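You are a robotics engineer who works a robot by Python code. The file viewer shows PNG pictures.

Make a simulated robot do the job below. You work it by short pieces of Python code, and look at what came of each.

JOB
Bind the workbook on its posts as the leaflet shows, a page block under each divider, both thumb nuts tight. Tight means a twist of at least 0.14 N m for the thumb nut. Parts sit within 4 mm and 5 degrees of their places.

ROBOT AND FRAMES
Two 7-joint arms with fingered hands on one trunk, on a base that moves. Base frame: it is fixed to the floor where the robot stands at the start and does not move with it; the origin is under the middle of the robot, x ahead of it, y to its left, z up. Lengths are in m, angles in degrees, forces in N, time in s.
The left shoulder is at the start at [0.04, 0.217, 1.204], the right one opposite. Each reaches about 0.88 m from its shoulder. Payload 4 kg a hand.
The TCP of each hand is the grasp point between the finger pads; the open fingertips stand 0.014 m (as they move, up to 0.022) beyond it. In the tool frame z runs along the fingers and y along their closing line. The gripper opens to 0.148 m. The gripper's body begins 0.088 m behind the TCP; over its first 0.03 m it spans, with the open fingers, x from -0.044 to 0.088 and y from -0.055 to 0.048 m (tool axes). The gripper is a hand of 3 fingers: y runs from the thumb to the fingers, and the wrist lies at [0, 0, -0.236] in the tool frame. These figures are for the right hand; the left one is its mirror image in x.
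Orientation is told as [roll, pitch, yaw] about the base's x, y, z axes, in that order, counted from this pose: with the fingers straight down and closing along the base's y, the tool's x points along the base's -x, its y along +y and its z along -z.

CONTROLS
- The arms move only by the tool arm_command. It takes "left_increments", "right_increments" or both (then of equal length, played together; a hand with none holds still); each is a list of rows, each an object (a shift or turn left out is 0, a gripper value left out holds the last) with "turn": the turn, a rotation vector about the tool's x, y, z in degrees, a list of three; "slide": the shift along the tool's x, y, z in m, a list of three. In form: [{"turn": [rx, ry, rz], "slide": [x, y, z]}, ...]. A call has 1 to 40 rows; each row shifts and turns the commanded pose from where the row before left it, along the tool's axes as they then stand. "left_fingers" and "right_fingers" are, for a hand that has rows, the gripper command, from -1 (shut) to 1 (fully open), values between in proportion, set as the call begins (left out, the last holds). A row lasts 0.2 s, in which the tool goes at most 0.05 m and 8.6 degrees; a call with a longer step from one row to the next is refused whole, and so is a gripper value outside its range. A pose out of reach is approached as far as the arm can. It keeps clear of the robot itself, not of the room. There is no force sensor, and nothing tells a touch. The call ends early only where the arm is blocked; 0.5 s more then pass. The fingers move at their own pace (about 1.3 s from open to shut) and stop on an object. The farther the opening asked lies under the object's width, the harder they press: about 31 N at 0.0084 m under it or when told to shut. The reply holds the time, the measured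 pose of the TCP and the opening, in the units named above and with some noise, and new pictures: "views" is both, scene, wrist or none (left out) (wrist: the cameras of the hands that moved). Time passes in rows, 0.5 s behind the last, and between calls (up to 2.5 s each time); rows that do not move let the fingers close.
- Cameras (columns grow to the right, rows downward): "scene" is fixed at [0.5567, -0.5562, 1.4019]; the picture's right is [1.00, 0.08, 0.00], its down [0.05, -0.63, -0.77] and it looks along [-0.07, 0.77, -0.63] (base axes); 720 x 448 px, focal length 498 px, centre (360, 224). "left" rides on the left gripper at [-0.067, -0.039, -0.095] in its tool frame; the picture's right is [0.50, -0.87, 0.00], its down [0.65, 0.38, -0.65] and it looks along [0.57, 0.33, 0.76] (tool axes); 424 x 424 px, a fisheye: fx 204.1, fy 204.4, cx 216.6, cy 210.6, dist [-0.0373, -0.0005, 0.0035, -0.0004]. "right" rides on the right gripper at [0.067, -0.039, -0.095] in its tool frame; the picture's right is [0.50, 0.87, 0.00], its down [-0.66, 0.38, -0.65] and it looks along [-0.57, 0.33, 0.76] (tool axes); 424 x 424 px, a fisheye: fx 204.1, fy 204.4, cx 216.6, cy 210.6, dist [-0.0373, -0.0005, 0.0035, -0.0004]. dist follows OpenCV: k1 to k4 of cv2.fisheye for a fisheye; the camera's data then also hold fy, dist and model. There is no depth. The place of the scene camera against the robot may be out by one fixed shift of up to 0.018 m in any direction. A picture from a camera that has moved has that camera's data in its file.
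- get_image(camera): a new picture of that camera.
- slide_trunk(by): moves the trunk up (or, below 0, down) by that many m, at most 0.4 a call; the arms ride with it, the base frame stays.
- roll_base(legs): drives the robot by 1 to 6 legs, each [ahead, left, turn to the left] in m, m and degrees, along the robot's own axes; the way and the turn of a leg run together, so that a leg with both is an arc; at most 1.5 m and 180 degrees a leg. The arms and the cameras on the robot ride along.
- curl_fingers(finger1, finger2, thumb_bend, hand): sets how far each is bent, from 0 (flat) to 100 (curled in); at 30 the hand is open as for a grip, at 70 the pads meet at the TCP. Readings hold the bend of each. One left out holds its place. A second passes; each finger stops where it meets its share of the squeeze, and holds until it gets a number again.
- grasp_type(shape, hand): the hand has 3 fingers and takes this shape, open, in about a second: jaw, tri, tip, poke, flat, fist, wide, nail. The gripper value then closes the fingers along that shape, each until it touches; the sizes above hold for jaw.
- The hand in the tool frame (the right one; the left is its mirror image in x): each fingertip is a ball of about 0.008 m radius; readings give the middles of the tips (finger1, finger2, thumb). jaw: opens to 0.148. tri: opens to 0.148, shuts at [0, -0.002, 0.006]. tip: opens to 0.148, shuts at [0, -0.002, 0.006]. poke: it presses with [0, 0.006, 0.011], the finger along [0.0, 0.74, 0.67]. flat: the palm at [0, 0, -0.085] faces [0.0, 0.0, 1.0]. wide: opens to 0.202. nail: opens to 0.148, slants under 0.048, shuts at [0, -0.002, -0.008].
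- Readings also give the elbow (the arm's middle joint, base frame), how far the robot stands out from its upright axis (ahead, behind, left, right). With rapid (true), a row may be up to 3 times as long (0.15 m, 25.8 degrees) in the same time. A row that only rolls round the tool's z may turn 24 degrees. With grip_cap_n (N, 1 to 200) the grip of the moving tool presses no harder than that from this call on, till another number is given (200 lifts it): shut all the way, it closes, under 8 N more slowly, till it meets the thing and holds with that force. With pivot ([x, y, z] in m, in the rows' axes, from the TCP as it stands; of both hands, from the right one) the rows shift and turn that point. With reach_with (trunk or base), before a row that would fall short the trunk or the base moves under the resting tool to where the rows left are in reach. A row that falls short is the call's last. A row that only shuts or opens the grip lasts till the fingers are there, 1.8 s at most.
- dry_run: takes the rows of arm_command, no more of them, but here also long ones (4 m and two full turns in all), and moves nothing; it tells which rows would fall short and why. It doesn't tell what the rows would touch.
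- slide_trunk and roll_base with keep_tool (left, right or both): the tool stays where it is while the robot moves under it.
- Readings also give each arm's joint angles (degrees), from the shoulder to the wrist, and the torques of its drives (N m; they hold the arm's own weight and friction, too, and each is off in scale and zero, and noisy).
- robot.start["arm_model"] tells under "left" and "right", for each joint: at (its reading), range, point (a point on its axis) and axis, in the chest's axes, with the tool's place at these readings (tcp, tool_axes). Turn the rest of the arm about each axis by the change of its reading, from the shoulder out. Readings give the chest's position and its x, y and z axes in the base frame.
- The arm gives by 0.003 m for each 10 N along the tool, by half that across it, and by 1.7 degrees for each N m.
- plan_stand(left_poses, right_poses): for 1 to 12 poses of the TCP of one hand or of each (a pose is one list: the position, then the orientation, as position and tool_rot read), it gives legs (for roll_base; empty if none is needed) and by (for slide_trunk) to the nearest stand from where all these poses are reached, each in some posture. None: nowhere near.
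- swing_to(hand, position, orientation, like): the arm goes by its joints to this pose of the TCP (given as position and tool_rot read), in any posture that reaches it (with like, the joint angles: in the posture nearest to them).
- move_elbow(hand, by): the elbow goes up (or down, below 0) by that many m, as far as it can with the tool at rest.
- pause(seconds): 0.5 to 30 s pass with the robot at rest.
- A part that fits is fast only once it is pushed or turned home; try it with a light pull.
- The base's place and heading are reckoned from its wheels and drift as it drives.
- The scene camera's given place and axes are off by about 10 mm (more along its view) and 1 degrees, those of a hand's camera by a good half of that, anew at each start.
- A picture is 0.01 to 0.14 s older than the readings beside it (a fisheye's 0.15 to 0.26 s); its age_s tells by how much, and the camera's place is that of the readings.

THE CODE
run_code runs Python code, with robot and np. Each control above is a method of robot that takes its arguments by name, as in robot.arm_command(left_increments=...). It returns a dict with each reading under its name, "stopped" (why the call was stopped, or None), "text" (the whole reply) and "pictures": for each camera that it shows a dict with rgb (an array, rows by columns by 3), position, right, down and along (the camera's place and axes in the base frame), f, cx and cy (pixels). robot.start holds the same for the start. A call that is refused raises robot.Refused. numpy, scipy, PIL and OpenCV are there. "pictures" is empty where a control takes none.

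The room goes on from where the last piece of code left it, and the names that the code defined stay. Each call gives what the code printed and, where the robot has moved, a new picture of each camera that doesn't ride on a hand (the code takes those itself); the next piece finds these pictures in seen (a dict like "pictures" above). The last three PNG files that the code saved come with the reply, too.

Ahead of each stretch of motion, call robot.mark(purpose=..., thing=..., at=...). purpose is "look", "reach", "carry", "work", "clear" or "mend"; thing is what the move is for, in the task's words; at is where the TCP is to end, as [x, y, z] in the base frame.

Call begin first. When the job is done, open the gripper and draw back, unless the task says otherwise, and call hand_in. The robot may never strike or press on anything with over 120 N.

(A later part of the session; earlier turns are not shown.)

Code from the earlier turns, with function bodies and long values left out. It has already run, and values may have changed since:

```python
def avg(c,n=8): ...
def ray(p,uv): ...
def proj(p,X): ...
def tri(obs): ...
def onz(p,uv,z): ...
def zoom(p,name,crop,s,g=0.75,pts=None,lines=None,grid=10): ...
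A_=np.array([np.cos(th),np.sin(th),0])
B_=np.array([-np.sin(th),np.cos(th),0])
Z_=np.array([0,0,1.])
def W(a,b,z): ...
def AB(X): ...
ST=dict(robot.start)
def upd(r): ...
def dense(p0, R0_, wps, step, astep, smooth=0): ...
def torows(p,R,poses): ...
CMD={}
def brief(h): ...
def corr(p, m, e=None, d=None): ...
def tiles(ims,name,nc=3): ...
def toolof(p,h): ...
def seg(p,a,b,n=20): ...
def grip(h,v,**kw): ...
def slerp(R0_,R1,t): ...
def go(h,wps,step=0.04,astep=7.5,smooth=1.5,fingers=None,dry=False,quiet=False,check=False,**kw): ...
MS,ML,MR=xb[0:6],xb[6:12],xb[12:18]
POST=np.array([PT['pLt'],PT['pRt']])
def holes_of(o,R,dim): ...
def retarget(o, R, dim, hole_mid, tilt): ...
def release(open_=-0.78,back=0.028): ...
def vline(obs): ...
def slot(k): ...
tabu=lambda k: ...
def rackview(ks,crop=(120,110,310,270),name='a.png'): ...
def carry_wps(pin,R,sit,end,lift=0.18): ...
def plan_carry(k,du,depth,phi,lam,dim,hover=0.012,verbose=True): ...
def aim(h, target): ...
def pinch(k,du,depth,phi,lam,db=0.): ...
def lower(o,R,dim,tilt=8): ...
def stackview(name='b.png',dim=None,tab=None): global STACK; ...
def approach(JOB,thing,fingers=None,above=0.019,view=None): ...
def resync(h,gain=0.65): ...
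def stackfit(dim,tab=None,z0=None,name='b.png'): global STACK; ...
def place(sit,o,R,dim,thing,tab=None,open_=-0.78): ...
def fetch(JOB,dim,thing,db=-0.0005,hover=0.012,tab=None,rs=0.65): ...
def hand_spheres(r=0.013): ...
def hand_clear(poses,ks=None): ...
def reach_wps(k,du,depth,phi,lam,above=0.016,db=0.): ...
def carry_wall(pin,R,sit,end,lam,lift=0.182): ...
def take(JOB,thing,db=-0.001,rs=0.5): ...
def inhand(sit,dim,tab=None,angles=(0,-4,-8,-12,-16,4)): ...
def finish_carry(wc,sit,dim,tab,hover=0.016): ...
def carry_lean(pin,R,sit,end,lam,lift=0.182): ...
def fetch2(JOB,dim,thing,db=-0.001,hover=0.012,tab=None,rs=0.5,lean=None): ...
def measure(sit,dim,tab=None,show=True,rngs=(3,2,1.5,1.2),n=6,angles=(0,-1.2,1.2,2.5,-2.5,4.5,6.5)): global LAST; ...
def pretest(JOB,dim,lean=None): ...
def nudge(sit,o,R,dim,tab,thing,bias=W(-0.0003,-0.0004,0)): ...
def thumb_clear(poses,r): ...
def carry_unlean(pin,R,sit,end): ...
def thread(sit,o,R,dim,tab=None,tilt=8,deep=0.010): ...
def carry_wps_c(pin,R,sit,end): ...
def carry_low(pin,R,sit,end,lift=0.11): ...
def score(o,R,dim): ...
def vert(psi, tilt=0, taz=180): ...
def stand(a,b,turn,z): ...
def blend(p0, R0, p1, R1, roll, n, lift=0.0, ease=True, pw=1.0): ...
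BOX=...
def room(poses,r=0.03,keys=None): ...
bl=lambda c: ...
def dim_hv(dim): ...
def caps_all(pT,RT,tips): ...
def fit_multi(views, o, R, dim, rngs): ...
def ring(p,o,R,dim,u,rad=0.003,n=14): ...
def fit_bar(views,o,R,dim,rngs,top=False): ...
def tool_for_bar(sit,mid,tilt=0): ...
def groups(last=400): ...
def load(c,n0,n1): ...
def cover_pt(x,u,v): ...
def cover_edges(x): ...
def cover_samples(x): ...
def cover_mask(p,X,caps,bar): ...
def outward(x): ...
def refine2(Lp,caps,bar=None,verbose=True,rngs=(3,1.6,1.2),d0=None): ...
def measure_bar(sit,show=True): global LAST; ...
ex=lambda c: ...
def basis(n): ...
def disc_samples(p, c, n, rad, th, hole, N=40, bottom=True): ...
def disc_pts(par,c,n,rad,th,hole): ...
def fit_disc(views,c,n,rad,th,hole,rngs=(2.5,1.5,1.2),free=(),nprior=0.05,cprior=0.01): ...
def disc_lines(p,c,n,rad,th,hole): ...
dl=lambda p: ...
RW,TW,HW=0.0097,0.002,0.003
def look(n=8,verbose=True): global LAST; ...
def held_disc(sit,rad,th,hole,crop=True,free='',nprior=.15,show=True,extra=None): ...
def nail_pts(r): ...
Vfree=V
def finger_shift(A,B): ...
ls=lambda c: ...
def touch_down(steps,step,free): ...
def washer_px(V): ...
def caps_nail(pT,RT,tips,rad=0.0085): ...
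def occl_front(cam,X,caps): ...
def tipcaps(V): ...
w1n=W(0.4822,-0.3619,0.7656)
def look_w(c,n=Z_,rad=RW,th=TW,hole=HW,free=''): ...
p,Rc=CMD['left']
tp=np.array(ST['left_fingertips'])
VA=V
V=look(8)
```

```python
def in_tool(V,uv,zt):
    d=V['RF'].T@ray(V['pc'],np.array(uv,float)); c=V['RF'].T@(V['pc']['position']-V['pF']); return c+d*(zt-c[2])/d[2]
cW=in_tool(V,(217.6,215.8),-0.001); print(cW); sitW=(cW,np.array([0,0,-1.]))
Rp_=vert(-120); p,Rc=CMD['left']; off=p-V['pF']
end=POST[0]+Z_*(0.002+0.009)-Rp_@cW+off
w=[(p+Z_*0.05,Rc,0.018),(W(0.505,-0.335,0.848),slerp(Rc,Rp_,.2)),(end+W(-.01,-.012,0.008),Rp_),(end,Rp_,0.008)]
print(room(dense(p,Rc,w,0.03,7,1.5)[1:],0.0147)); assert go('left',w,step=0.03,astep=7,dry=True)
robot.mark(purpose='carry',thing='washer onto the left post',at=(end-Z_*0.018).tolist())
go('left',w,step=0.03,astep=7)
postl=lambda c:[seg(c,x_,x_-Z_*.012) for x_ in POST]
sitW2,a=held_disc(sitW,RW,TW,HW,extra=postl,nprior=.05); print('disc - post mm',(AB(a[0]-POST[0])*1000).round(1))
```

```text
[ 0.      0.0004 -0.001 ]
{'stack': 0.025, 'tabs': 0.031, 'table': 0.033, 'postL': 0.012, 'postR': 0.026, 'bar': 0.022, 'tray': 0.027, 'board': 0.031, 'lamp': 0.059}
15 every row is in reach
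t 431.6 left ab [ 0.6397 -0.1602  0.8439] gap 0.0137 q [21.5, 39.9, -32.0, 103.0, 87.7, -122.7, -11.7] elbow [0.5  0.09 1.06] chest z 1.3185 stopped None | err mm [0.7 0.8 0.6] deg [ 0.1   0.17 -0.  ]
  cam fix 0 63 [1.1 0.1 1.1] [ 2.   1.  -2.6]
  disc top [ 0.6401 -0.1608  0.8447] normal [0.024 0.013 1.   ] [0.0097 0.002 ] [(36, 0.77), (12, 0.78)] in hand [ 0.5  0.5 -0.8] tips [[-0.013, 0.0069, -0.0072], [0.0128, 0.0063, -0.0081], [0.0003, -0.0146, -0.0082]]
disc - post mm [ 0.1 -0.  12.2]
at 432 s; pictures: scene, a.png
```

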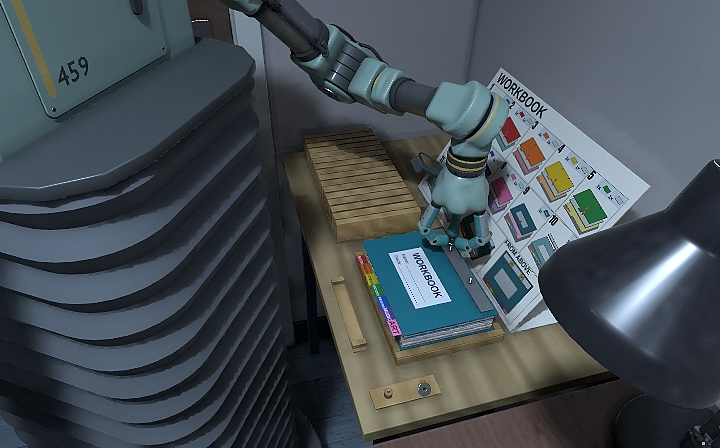

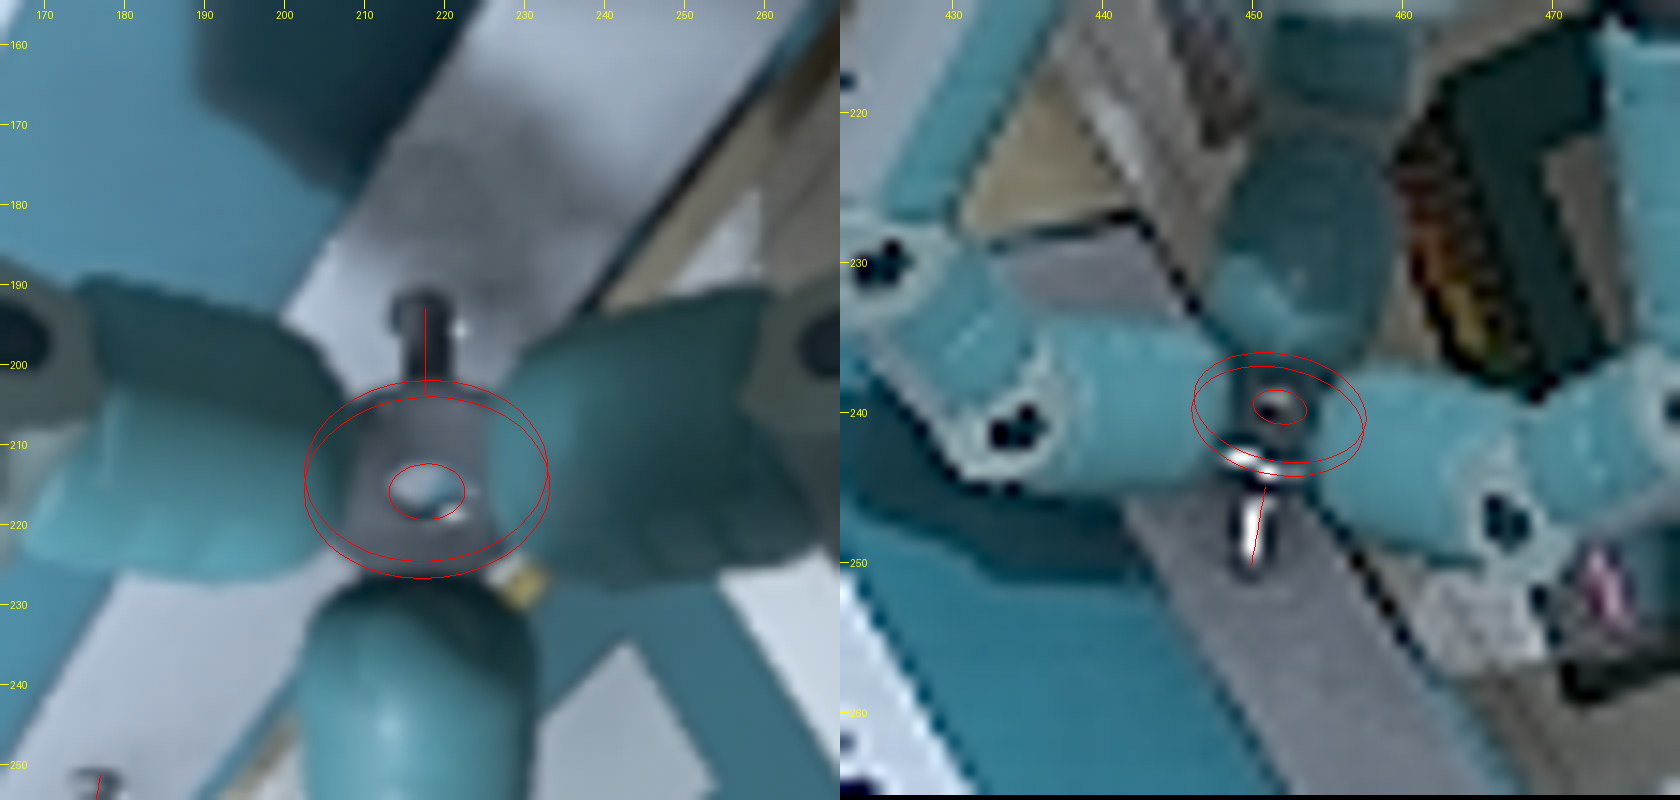

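```python
def on_post(sit,a,k,rad,th,hole,gaps=(0.002,),deep=0.004):
    for g in gaps:
        p,Rc=CMD['left']; d=POST[k]+Z_*(th+g)-a[0]
        go('left',[(p+d,Rc)],step=0.004,smooth=1,quiet=True)
        sit,a=held_disc(sit,rad,th,hole,extra=postl,nprior=.05); print('  disc - post mm',(AB(a[0]-POST[k])*1000).round(1))
    assert np.linalg.norm((a[0]-POST[k])[:2])<0.0016
    p,Rc=CMD['left']; d=POST[k]+Z_*(th-deep)-a[0]
    go('left',[(p+d*[1,1,0.2],Rc),(p+d,Rc)],step=0.003,smooth=1,quiet=True)
    sit2,a=held_disc(sit,rad,th,hole,extra=postl,nprior=.05); print('  disc - post mm',(AB(a[0]-POST[k])*1000).round(1),'moved in grip',((sit2[0]-sit[0])*1000).round(1))
    return sit2,a
sitW,a=on_post(sitW2,a,0,RW,TW,HW)
```

```text
cam fix 0 61 [-0.  -0.7  1.3] [ 0.7  0.9 -1.9]
  disc top [ 0.639  -0.1612  0.8389] normal [ 0.021 -0.016  1.   ] [0.0097 0.002 ] [(35, 0.67), (12, 0.84)] in hand [-0.3  0.3 -1.8] tips [[-0.013, 0.0069, -0.0072], [0.0128, 0.0063, -0.0081], [0.0003, -0.0146, -0.0082]]
  disc - post mm [-1.  -0.4  6.4]
  cam fix 0 60 [ 0.2 -0.8  0.4] [ 1.5  0.1 -1.4]
  disc top [ 0.6407 -0.16    0.8318] normal [ 0.054 -0.091  0.994] [0.0097 0.002 ] [(36, 0.68), (9, 0.83)] in hand [-0.3 -0.7 -2.9] tips [[-0.013, 0.0069, -0.0072], [0.0128, 0.0063, -0.0081], [0.0003, -0.0146, -0.0082]]
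  disc - post mm [ 0.6  0.9 -0.6] moved in grip [ 0.1 -0.9 -1.2]
at 434 s; pictures: scene, a.png
```

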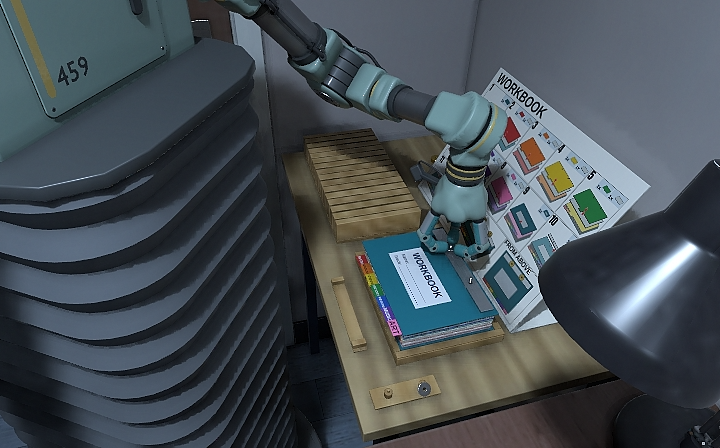

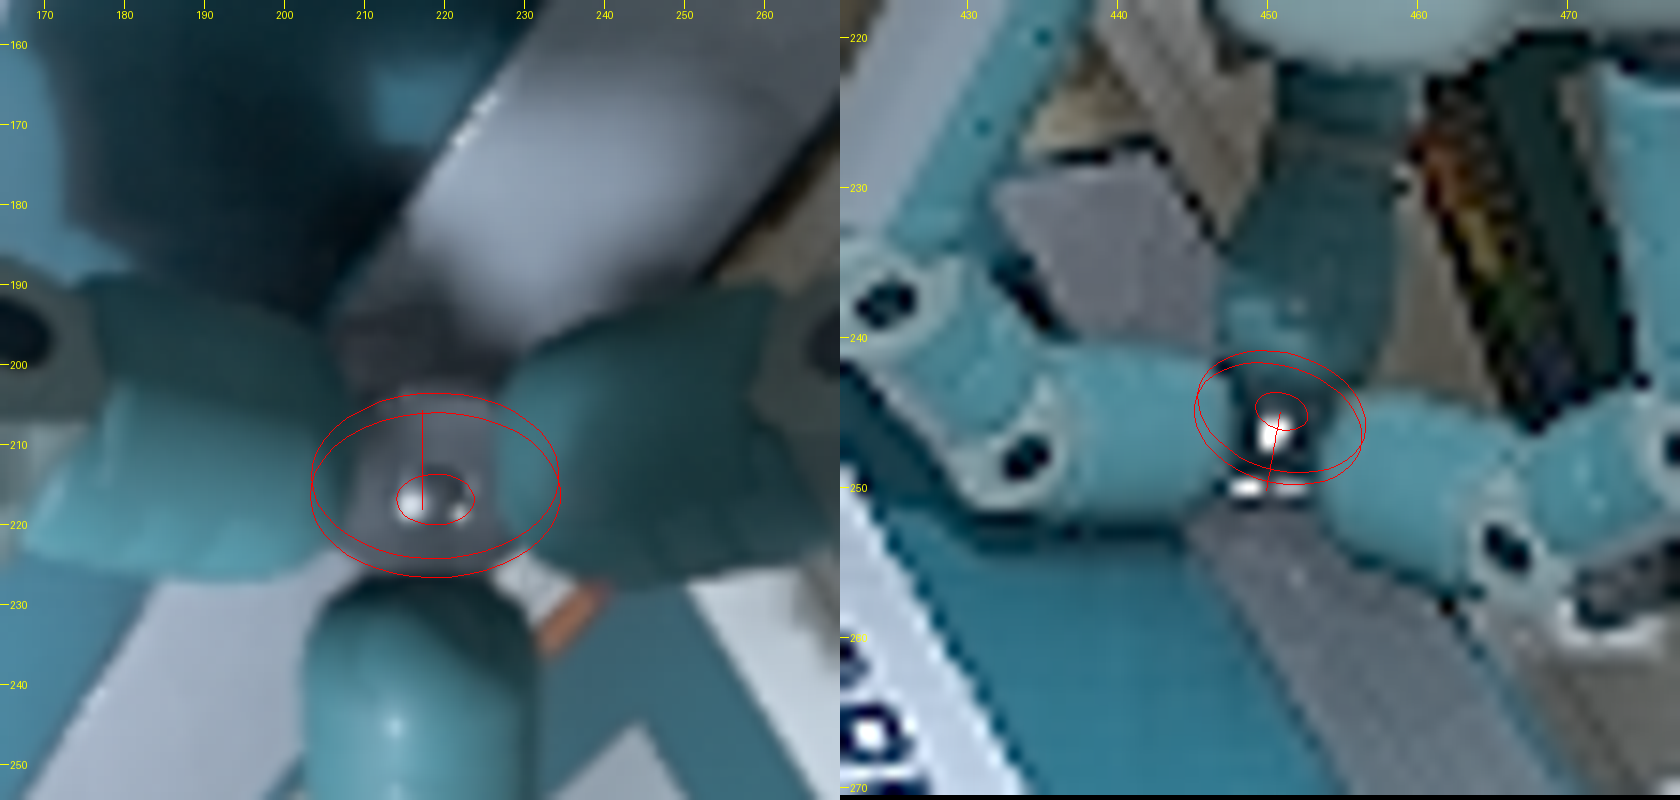

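```python
V=LAST; print(AB(V['pF']),AB(V['pT']))
p,Rc=CMD['left']; d=W(-.0003,-.0004,0); d[2]=0.8232-V['pF'][2]
go('left',[(p+d,Rc)],step=0.0035,smooth=1)
V=look(6); zoom(V['pc'],'b.png',(180,180,260,250),8,.7)
p,Rc=CMD['left']
robot.mark(purpose='clear',thing='washer',at=(p+Z_*0.025).tolist())
poses=[(p,Rc)]*4+dense(p,Rc,[(p+Z_*0.026,Rc)],0.009,5,1)
r=upd(robot.arm_command(left_increments=torows(p,Rc,poses),left_fingers=-0.58)); CMD['left']=poses[-1]; brief('left')
V=look(10); c=POST[0].copy(); c[2]=0.8225
a,s=fit_disc([(V['pc'],1,tipcaps(V)),(V['ps'],1.5,tipcaps(V))],c,Z_,RW,TW,None,nprior=.1); print((AB(a[0]-c)*1000).round(1),AB(a[1]).round(3),s)
u=proj(V['ps'],c).astype(int)
tiles([zoom(V['pc'],None,(170,150,270,240),8,.7,lines=disc_lines(V['pc'],*a)),zoom(V['ps'],None,(u[0]-26,u[1]-28,u[0]+26,u[1]+20),15,.7,lines=disc_lines(V['ps'],*a))],'a.png',2)
```

```text
[ 0.6406 -0.1607  0.8289] [ 0.6405 -0.1599  0.8286]
t 434.7 left ab [ 0.6411 -0.1606  0.8217] gap 0.0139 q [20.0, 38.3, -31.6, 99.7, 83.1, -118.9, -16.2] elbow [0.5  0.08 1.05] chest z 1.3185 stopped None | err mm [1.5 0.5 0.7] deg [ 0.1   0.17 -0.  ]
  cam fix 0 59 [ 0.2 -1.1  3.3] [ 0.9  2.  -2.5]
t 437.6 left ab [ 0.6409 -0.1611  0.8474] gap 0.0308 q [21.6, 39.9, -31.6, 103.1, 88.2, -123.4, -11.4] elbow [0.5  0.09 1.06] chest z 1.3203 stopped None | err mm [ 1.3 -0.1  0.4] deg [ 0.1   0.17 -0.  ]
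  cam fix 0 53 [-0.2  1.1 -0.1] [ 2.3  1.  -2.9]
[0.7 0.1 1.1] [0.093 0.054 0.994] [(48, 0.84), (24, 0.77)]
at 438 s; pictures: scene, b.png, a.png
```

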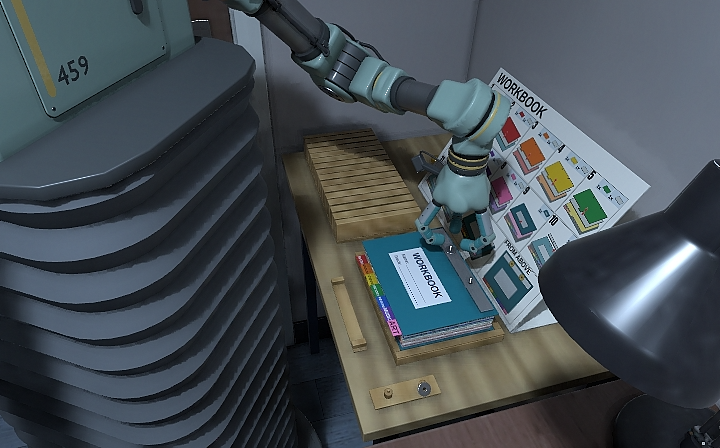

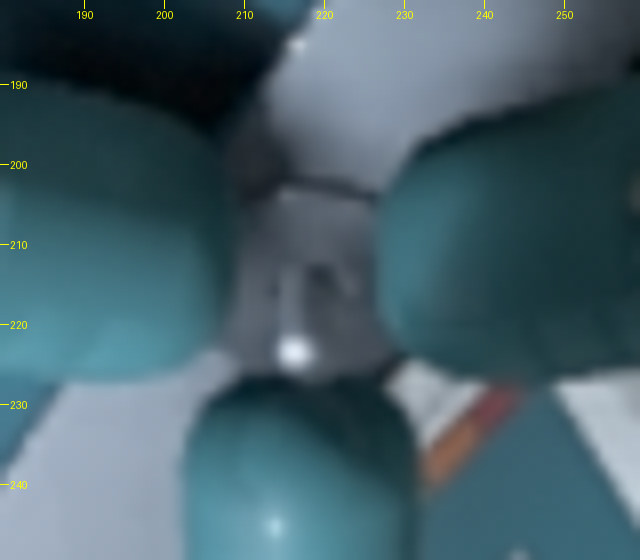

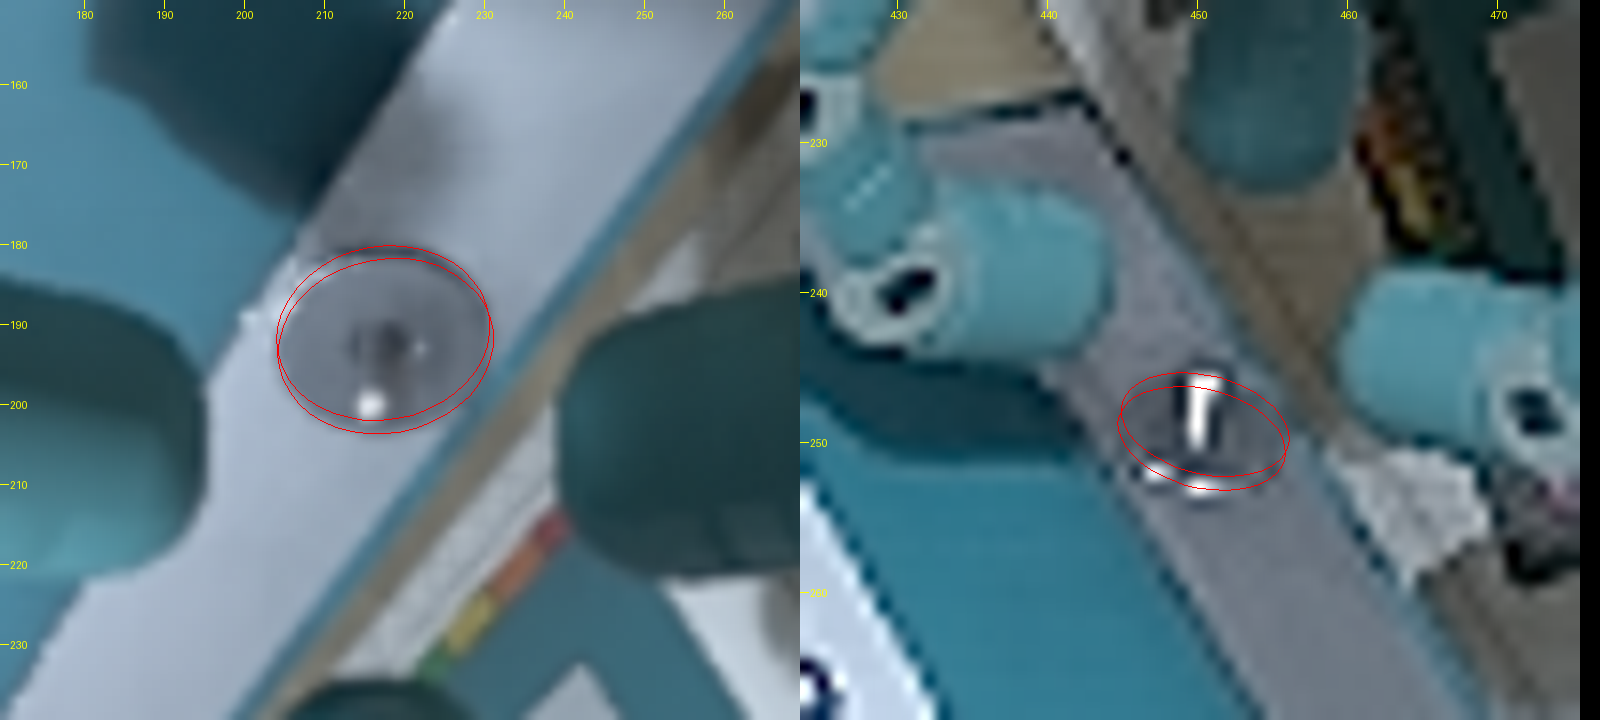

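```python
S1=V['ps']; pr=corr(avg('right',12),MR)
G=groups(330)
for k,ns in G:
    if len(ns)>=5 and k[0]=='left': print(k[0],AB(np.array(k[1])).round(3),ns[0],ns[-1])
zoom(S1,'a.png',(378,365,448,412),18,.8)
```

```text
left [ 0.519 -0.289  0.859] 2219 2229
left [ 0.519 -0.289  0.858] 2240 2249
left [ 0.519 -0.289  0.861] 2260 2269
left [ 0.521 -0.289  0.896] 2280 2289
left [ 0.521 -0.289  0.896] 2299 2314
left [ 0.489 -0.285  0.874] 2344 2355
left [ 0.489 -0.285  0.859] 2368 2379
left [ 0.49  -0.284  0.859] 2393 2402
left [ 0.49  -0.284  0.869] 2413 2422
left [ 0.49  -0.285  0.869] 2433 2442
left [ 0.601 -0.093  0.938] 2454 2463
left [ 0.601 -0.094  0.931] 2474 2483
left [ 0.602 -0.093  0.924] 2493 2502
left [ 0.602 -0.093  0.915] 2513 2520
left [ 0.603 -0.095  0.941] 2528 2539
at 438 s; pictures: a.png
```

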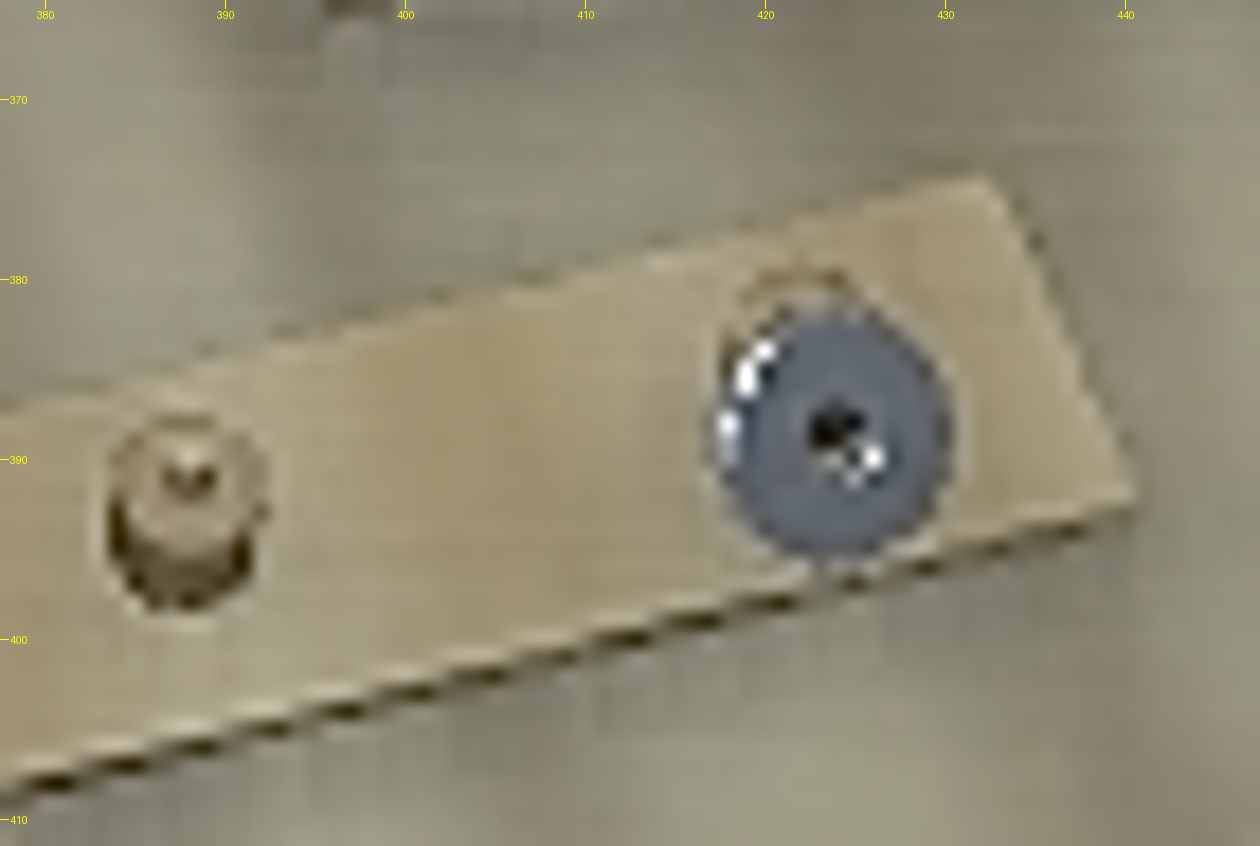

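```python
Lq=load('left',2370,2379); pq=corr(Lq,ML)
pT_,RT_=toolof(Lq,'left'); cq=caps_nail(pT_,RT_,[[-0.0199,0.0114,-0.0079],[0.0183,0.0109,-0.0084],[-0.0006,-0.0219,-0.0076]])
# anchor this view on the first washer as it lay
a,s=fit_disc([(pq,1,cq)],w1n,Z_,RW,TW,HW,rngs=(4,2.5,1.5,1.2),nprior=.005,cprior=.003); q=onz(pq,proj(pq,a[0]),w1n[2]); pq['position']=pq['position']+(w1n-q); print(AB(w1n-q))
c0,r_=tri([(pq,np.array([272.,234.])),(S1,np.array([423.7,388.7]))]); print(AB(c0),r_)
best=[]
for tl in(35,45,55):
    n0=Z_*np.cos(np.radians(tl))-B_*np.sin(np.radians(tl))
    a,s=fit_disc([(pq,1,cq),(S1,2,None)],c0,n0,RW,TW,None,nprior=.15); print(tl,AB(a[0]).round(4),AB(a[1]).round(3),np.degrees(np.arccos(a[1][2])).round(1),s); best.append((s[0][1]+s[1][1],a))
aL=max(best,key=lambda c:c[0])[1]; e1,e2=basis(aL[1]); t=np.linspace(0,2*np.pi,73); rim=aL[0]-aL[1]*TW+RW*(np.outer(np.cos(t),e1)+np.outer(np.sin(t),e2)); print('lowest',AB(rim[rim[:,2].argmin()]),'highest',AB(rim[rim[:,2].argmax()]+aL[1]*TW))
PEG2=W(0.5165,-0.3672,0.7723); pegl=lambda c:disc_lines(c,PEG2,Z_,.006,.008,.0015)
tiles([zoom(pq,None,(240,205,300,255),13,.6,lines=disc_lines(pq,*aL)+pegl(pq)),zoom(S1,None,(405,370,445,405),20,.8,lines=disc_lines(S1,*aL)+pegl(S1))],'a.png',2)
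```

```text
[ 0.0004 -0.0013  0.    ]
[ 0.5163 -0.3763  0.7725] [array([0., 0.]), array([-0.,  0.])]
35 [ 0.5167 -0.3763  0.7726] [ 0.045 -0.594  0.804] 36.5 [(48, 0.71), (24, 0.82)]
45 [ 0.5169 -0.3766  0.7722] [ 0.016 -0.742  0.671] 47.9 [(48, 0.47), (24, 0.77)]
55 [ 0.5172 -0.3766  0.7712] [-0.027 -0.847  0.53 ] 58.0 [(48, 0.44), (24, 0.87)]
lowest [ 0.5173 -0.3829  0.7652] highest [ 0.5161 -0.3685  0.7783]
at 438 s; pictures: a.png
```

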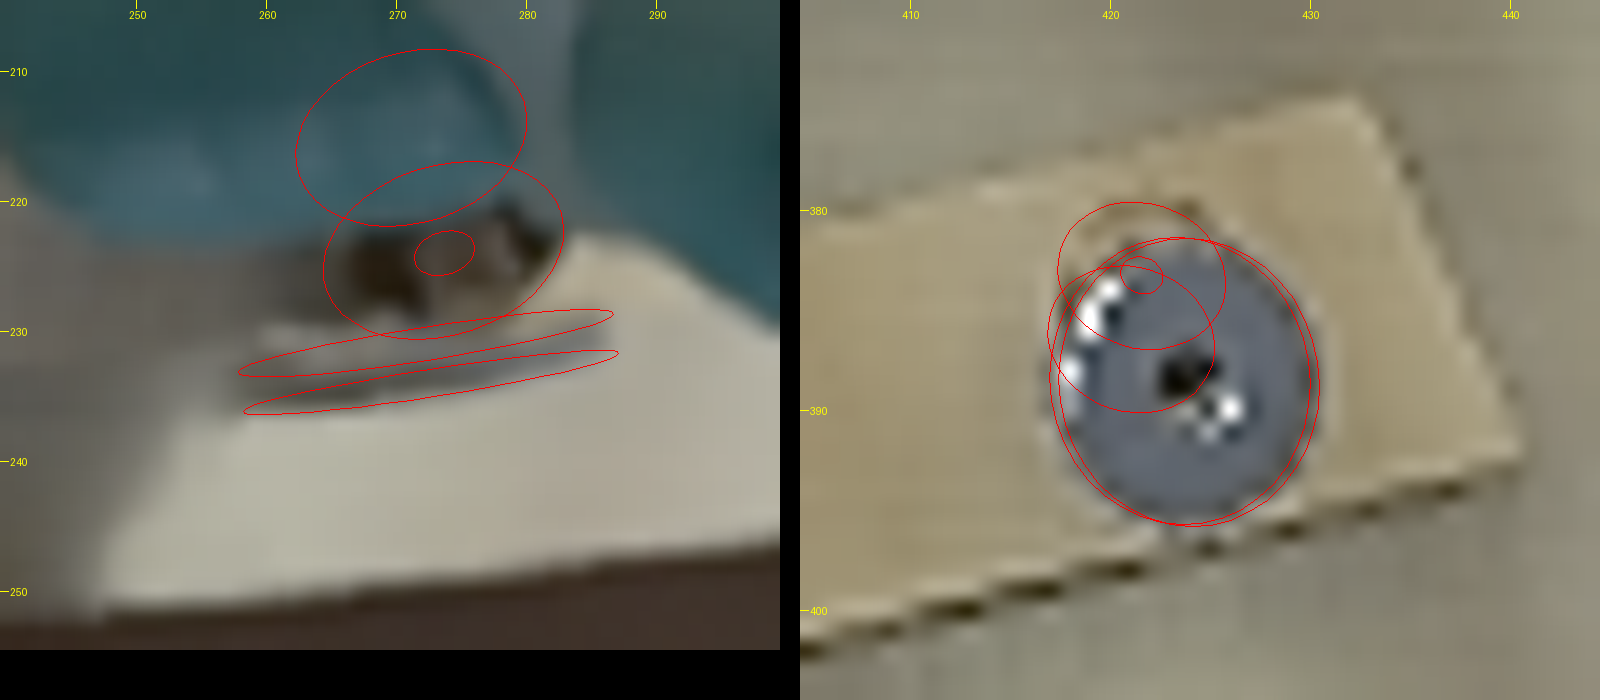

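```python
pT_,RT_=Vfree['pF'],Vfree['RF']
e=RT_@np.array([np.cos(np.radians(30)),np.sin(np.radians(30)),0]); side=np.cross(Z_,e); side*=-np.sign(side@A_)
for uv in[(441.2,380.5),(451,378.5)]:
    c=Vfree['ps']['position']; d=ray(Vfree['ps'],np.array(uv)); t=((pT_+side*.0098-c)@side)/(d@side); X=c+d*t-pT_; print('r',round(X@e,4),'z',round(-X[2],4))
e=RT_@np.array([np.cos(np.radians(150)),np.sin(np.radians(150)),0]); side=np.cross(Z_,e); side*=-np.sign(side@B_)
for uv in[(395.3,354.5)]:
    c=Vfree['ps']['position']; d=ray(Vfree['ps'],np.array(uv)); t=((pT_+side*.0098-c)@side)/(d@side); X=c+d*t-pT_; print('r',round(X@e,4),'z',round(-X[2],4))
side*=-1
for uv in[(150.3,192)]:
    c=Vfree['pc']['position']; d=ray(Vfree['pc'],np.array(uv)); t=((pT_+side*.0098-c)@side)/(d@side); X=c+d*t-pT_; print('r',round(X@e,4),'z',round(-X[2],4))
zoom(Vfree['pc'],'a.png',(60,150,380,330),5,.6)
```

```text
r 0.0465 z -0.0175
r 0.0627 z -0.0443
r 0.0445 z -0.0147
r 0.0444 z -0.0175
at 438 s; pictures: a.png
```

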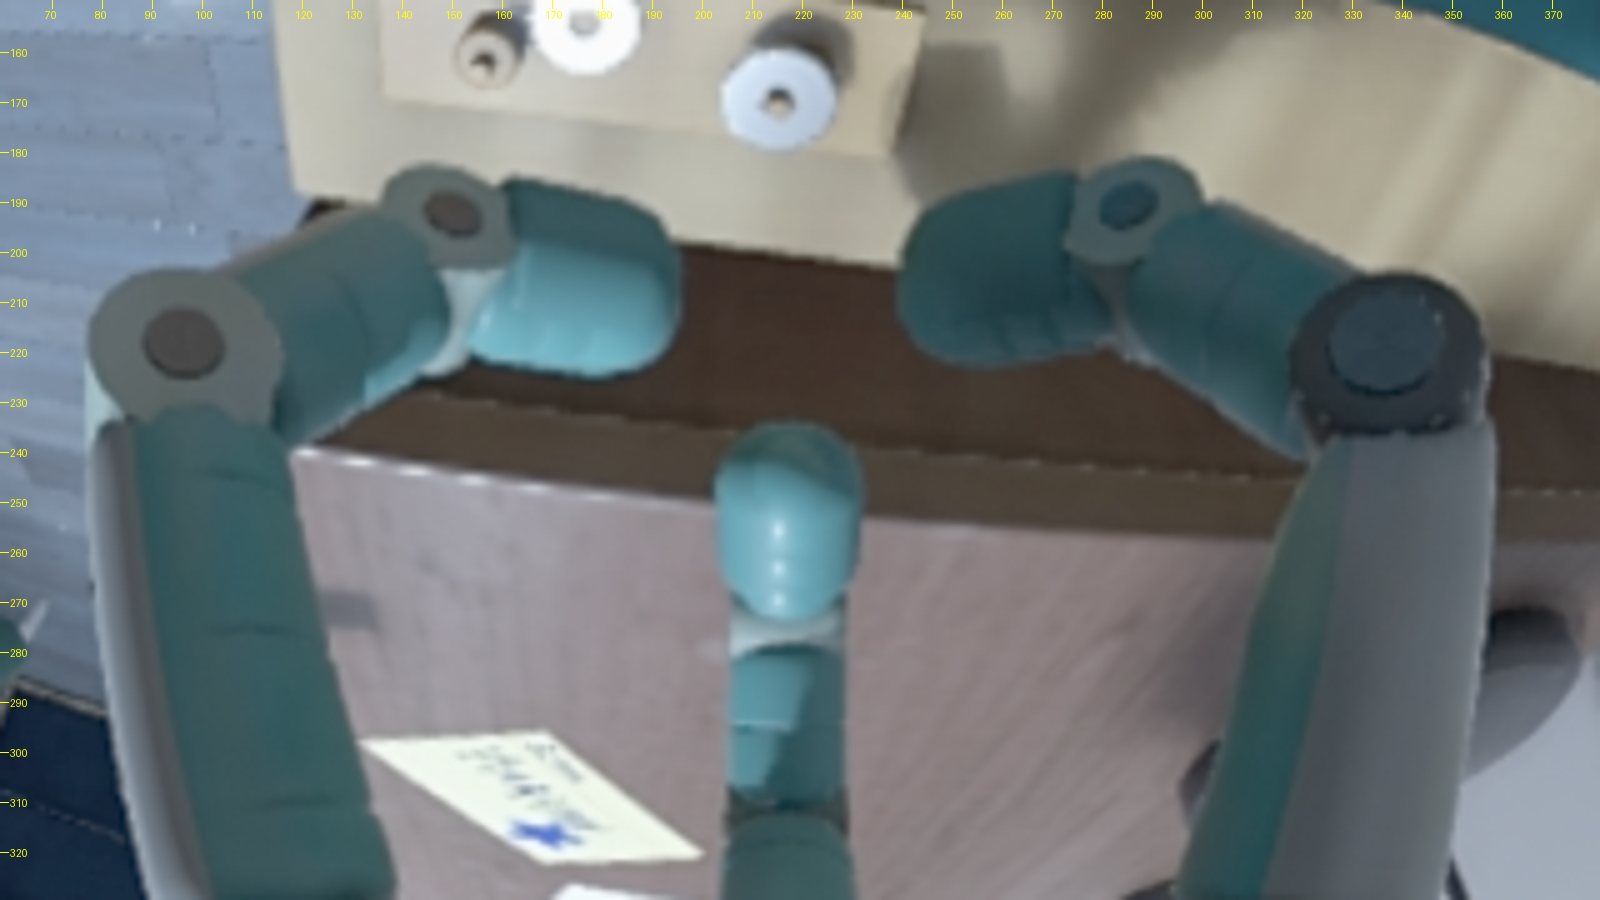

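```python
pcv=Vfree['pc']; d1,d2=ray(pcv,np.array([120.,240.])),ray(pcv,np.array([310.,256.8])); nrm=np.cross(d1,d2)
zoom(S1,'a.png',(350,350,660,448),5,.6)
for uv in[(400,441),(500,415),(590,391.5)]:
    d=ray(S1,np.array(uv,float)); t=((pcv['position']-S1['position'])@nrm)/(d@nrm); print(AB(S1['position']+d*t).round(4))
```

```text
[ 0.4542 -0.4518  0.796 ]
[ 0.5928 -0.4501  0.7945]
[ 0.7301 -0.4484  0.7931]
at 438 s; pictures: a.png
```

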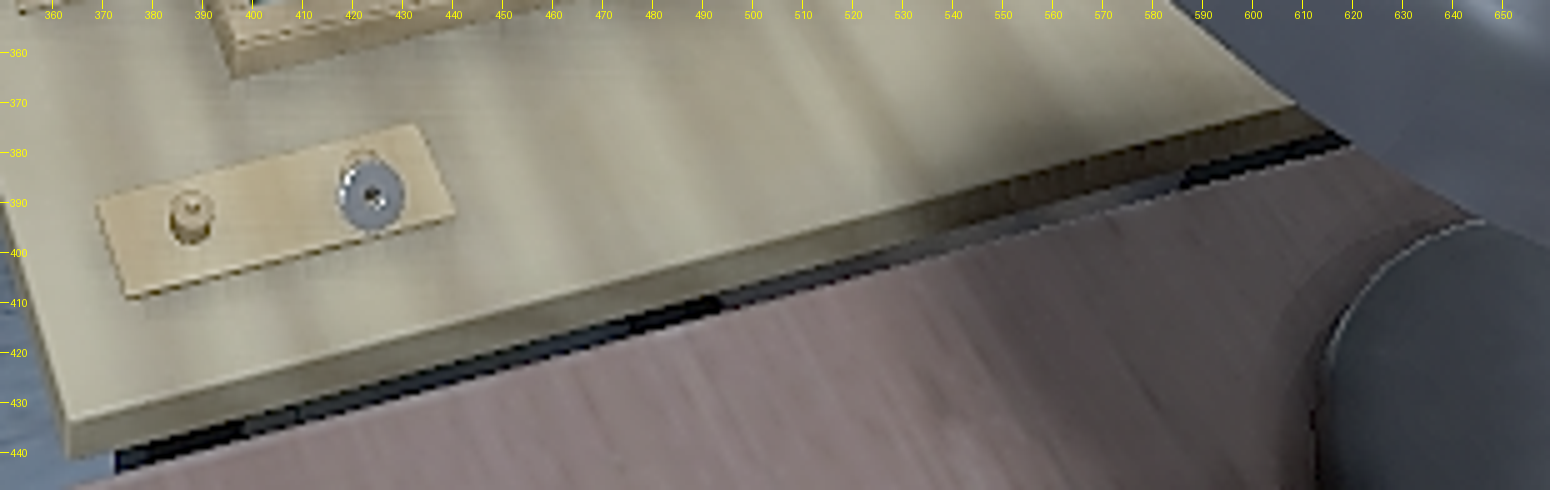

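```python
BOX['desk']=((.25,-1.,.5),(.88,-.449,.796)); BOX['stack']=((.5025,-.3116,.75),(.659,-.092,.8175)); BOX['tray']=((.4935,-.3213,.75),(.68,-.075,.780))
def nail_pts(r):
    S=[]
    for ang in(30,150,270):
        e=np.array([np.cos(np.radians(ang)),np.sin(np.radians(ang)),0])
        S+=[(e*r+[0,0,-.008],.0085),(e*(r+.011)+[0,0,-.012],.009),(e*(r+.0215)+[0,0,-.0165],.0095),(e*(r+.03)+[0,0,-.030],.0095),(e*(r+.0385)+[0,0,-.044],.0105),(e*.045+[0,0,-.085],.014)]
    S+=[(np.array([-.069,-.037,-.103]),.022),(np.array([0,0,-.13]),.05),(np.array([0,0,-.19]),.05),(np.array([0,0,-.236]),.07)]
    return np.array([s[0] for s in S]),np.array([s[1] for s in S])
hand_pts=nail_pts
R1_=vert(-66); R2_=vert(-74); st0=W(0.5145,-0.378,0.7655); en0=W(0.484,-0.3765,0.7655)
print('slide',room([(st0,R1_),((st0+en0)/2,vert(-70)),(en0,R2_)],0.0225))
p,Rc=CMD['left']; off=p-V['pF']; print(AB(off))
hov=st0+Z_*0.021+off
w=[(p+W(-.03,-.03,0.008),slerp(Rc,R1_,.2)),(hov+W(0.003,0.0,0.062),R1_),(hov,R1_,0.015)]
print(room(dense(p,Rc,w,0.035,7,1.5),0.0225)); assert go('left',w,step=0.035,astep=7,dry=True)
robot.mark(purpose='mend',thing='washer',at=en0.tolist())
go('left',w,step=0.035,astep=7,fingers=-0.625)
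V=look(10); tc=tipcaps(V); print(ST['left_fingertips'],AB(V['pF']),AB(V['pT']))
PEG1=W(0.4654,-0.368,0.7723)
pegl=lambda c:disc_lines(c,PEG2,Z_,.006,.008,.0015)+disc_lines(c,PEG1,Z_,.006,.008,.0015)
brd=[W(.4418,-.353,.764),W(.5397,-.3513,.7636),W(.5405,-.3819,.7638),W(.4414,-.3842,.7643)]
bl=lambda c:[seg(c,brd[i],brd[(i+1)%4]) for i in range(4)]
ls=lambda c:disc_lines(c,*aL)+pegl(c)+bl(c)
tiles([zoom(V['pc'],None,(150,90,300,270),5,.6,lines=ls(V['pc'])),zoom(V['ps'],None,(375,345,465,425),9,.7,lines=ls(V['ps']))],'a.png',2)
```

```text
slide {'stack': 0.006, 'tabs': 0.005, 'table': 0.003, 'tray': 0.007, 'board': 0.001, 'desk': 0.015, 'lamp': 0.06}
[-0.0014 -0.0001  0.0013]
{'stack': 0.012, 'tabs': 0.012, 'table': 0.025, 'postL': 0.017, 'postR': 0.027, 'bar': 0.028, 'tray': 0.02, 'board': 0.023, 'desk': 0.026, 'lamp': 0.024}
14 every row is in reach
t 441.6 left ab [ 0.5134 -0.3783  0.7866] gap 0.0276 q [29.6, 10.3, -51.8, 86.8, 70.6, -120.9, 58.1] elbow [ 0.46 -0.1   1.01] chest z 1.3193 stopped None | err mm [ 0.3 -0.2 -1.2] deg [ 0.22 -0.01 -0.1 ]
  cam fix 0 32 [ 0.1  0.7 -0.2] [-1.3  1.8  0.9]
[[-0.0178, 0.0113, -0.0079], [0.0192, 0.0117, -0.0088], [-0.0002, -0.0216, -0.0078]] [ 0.5134 -0.3787  0.7868] [ 0.5135 -0.3793  0.7871]
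at 442 s; pictures: scene, a.png
```

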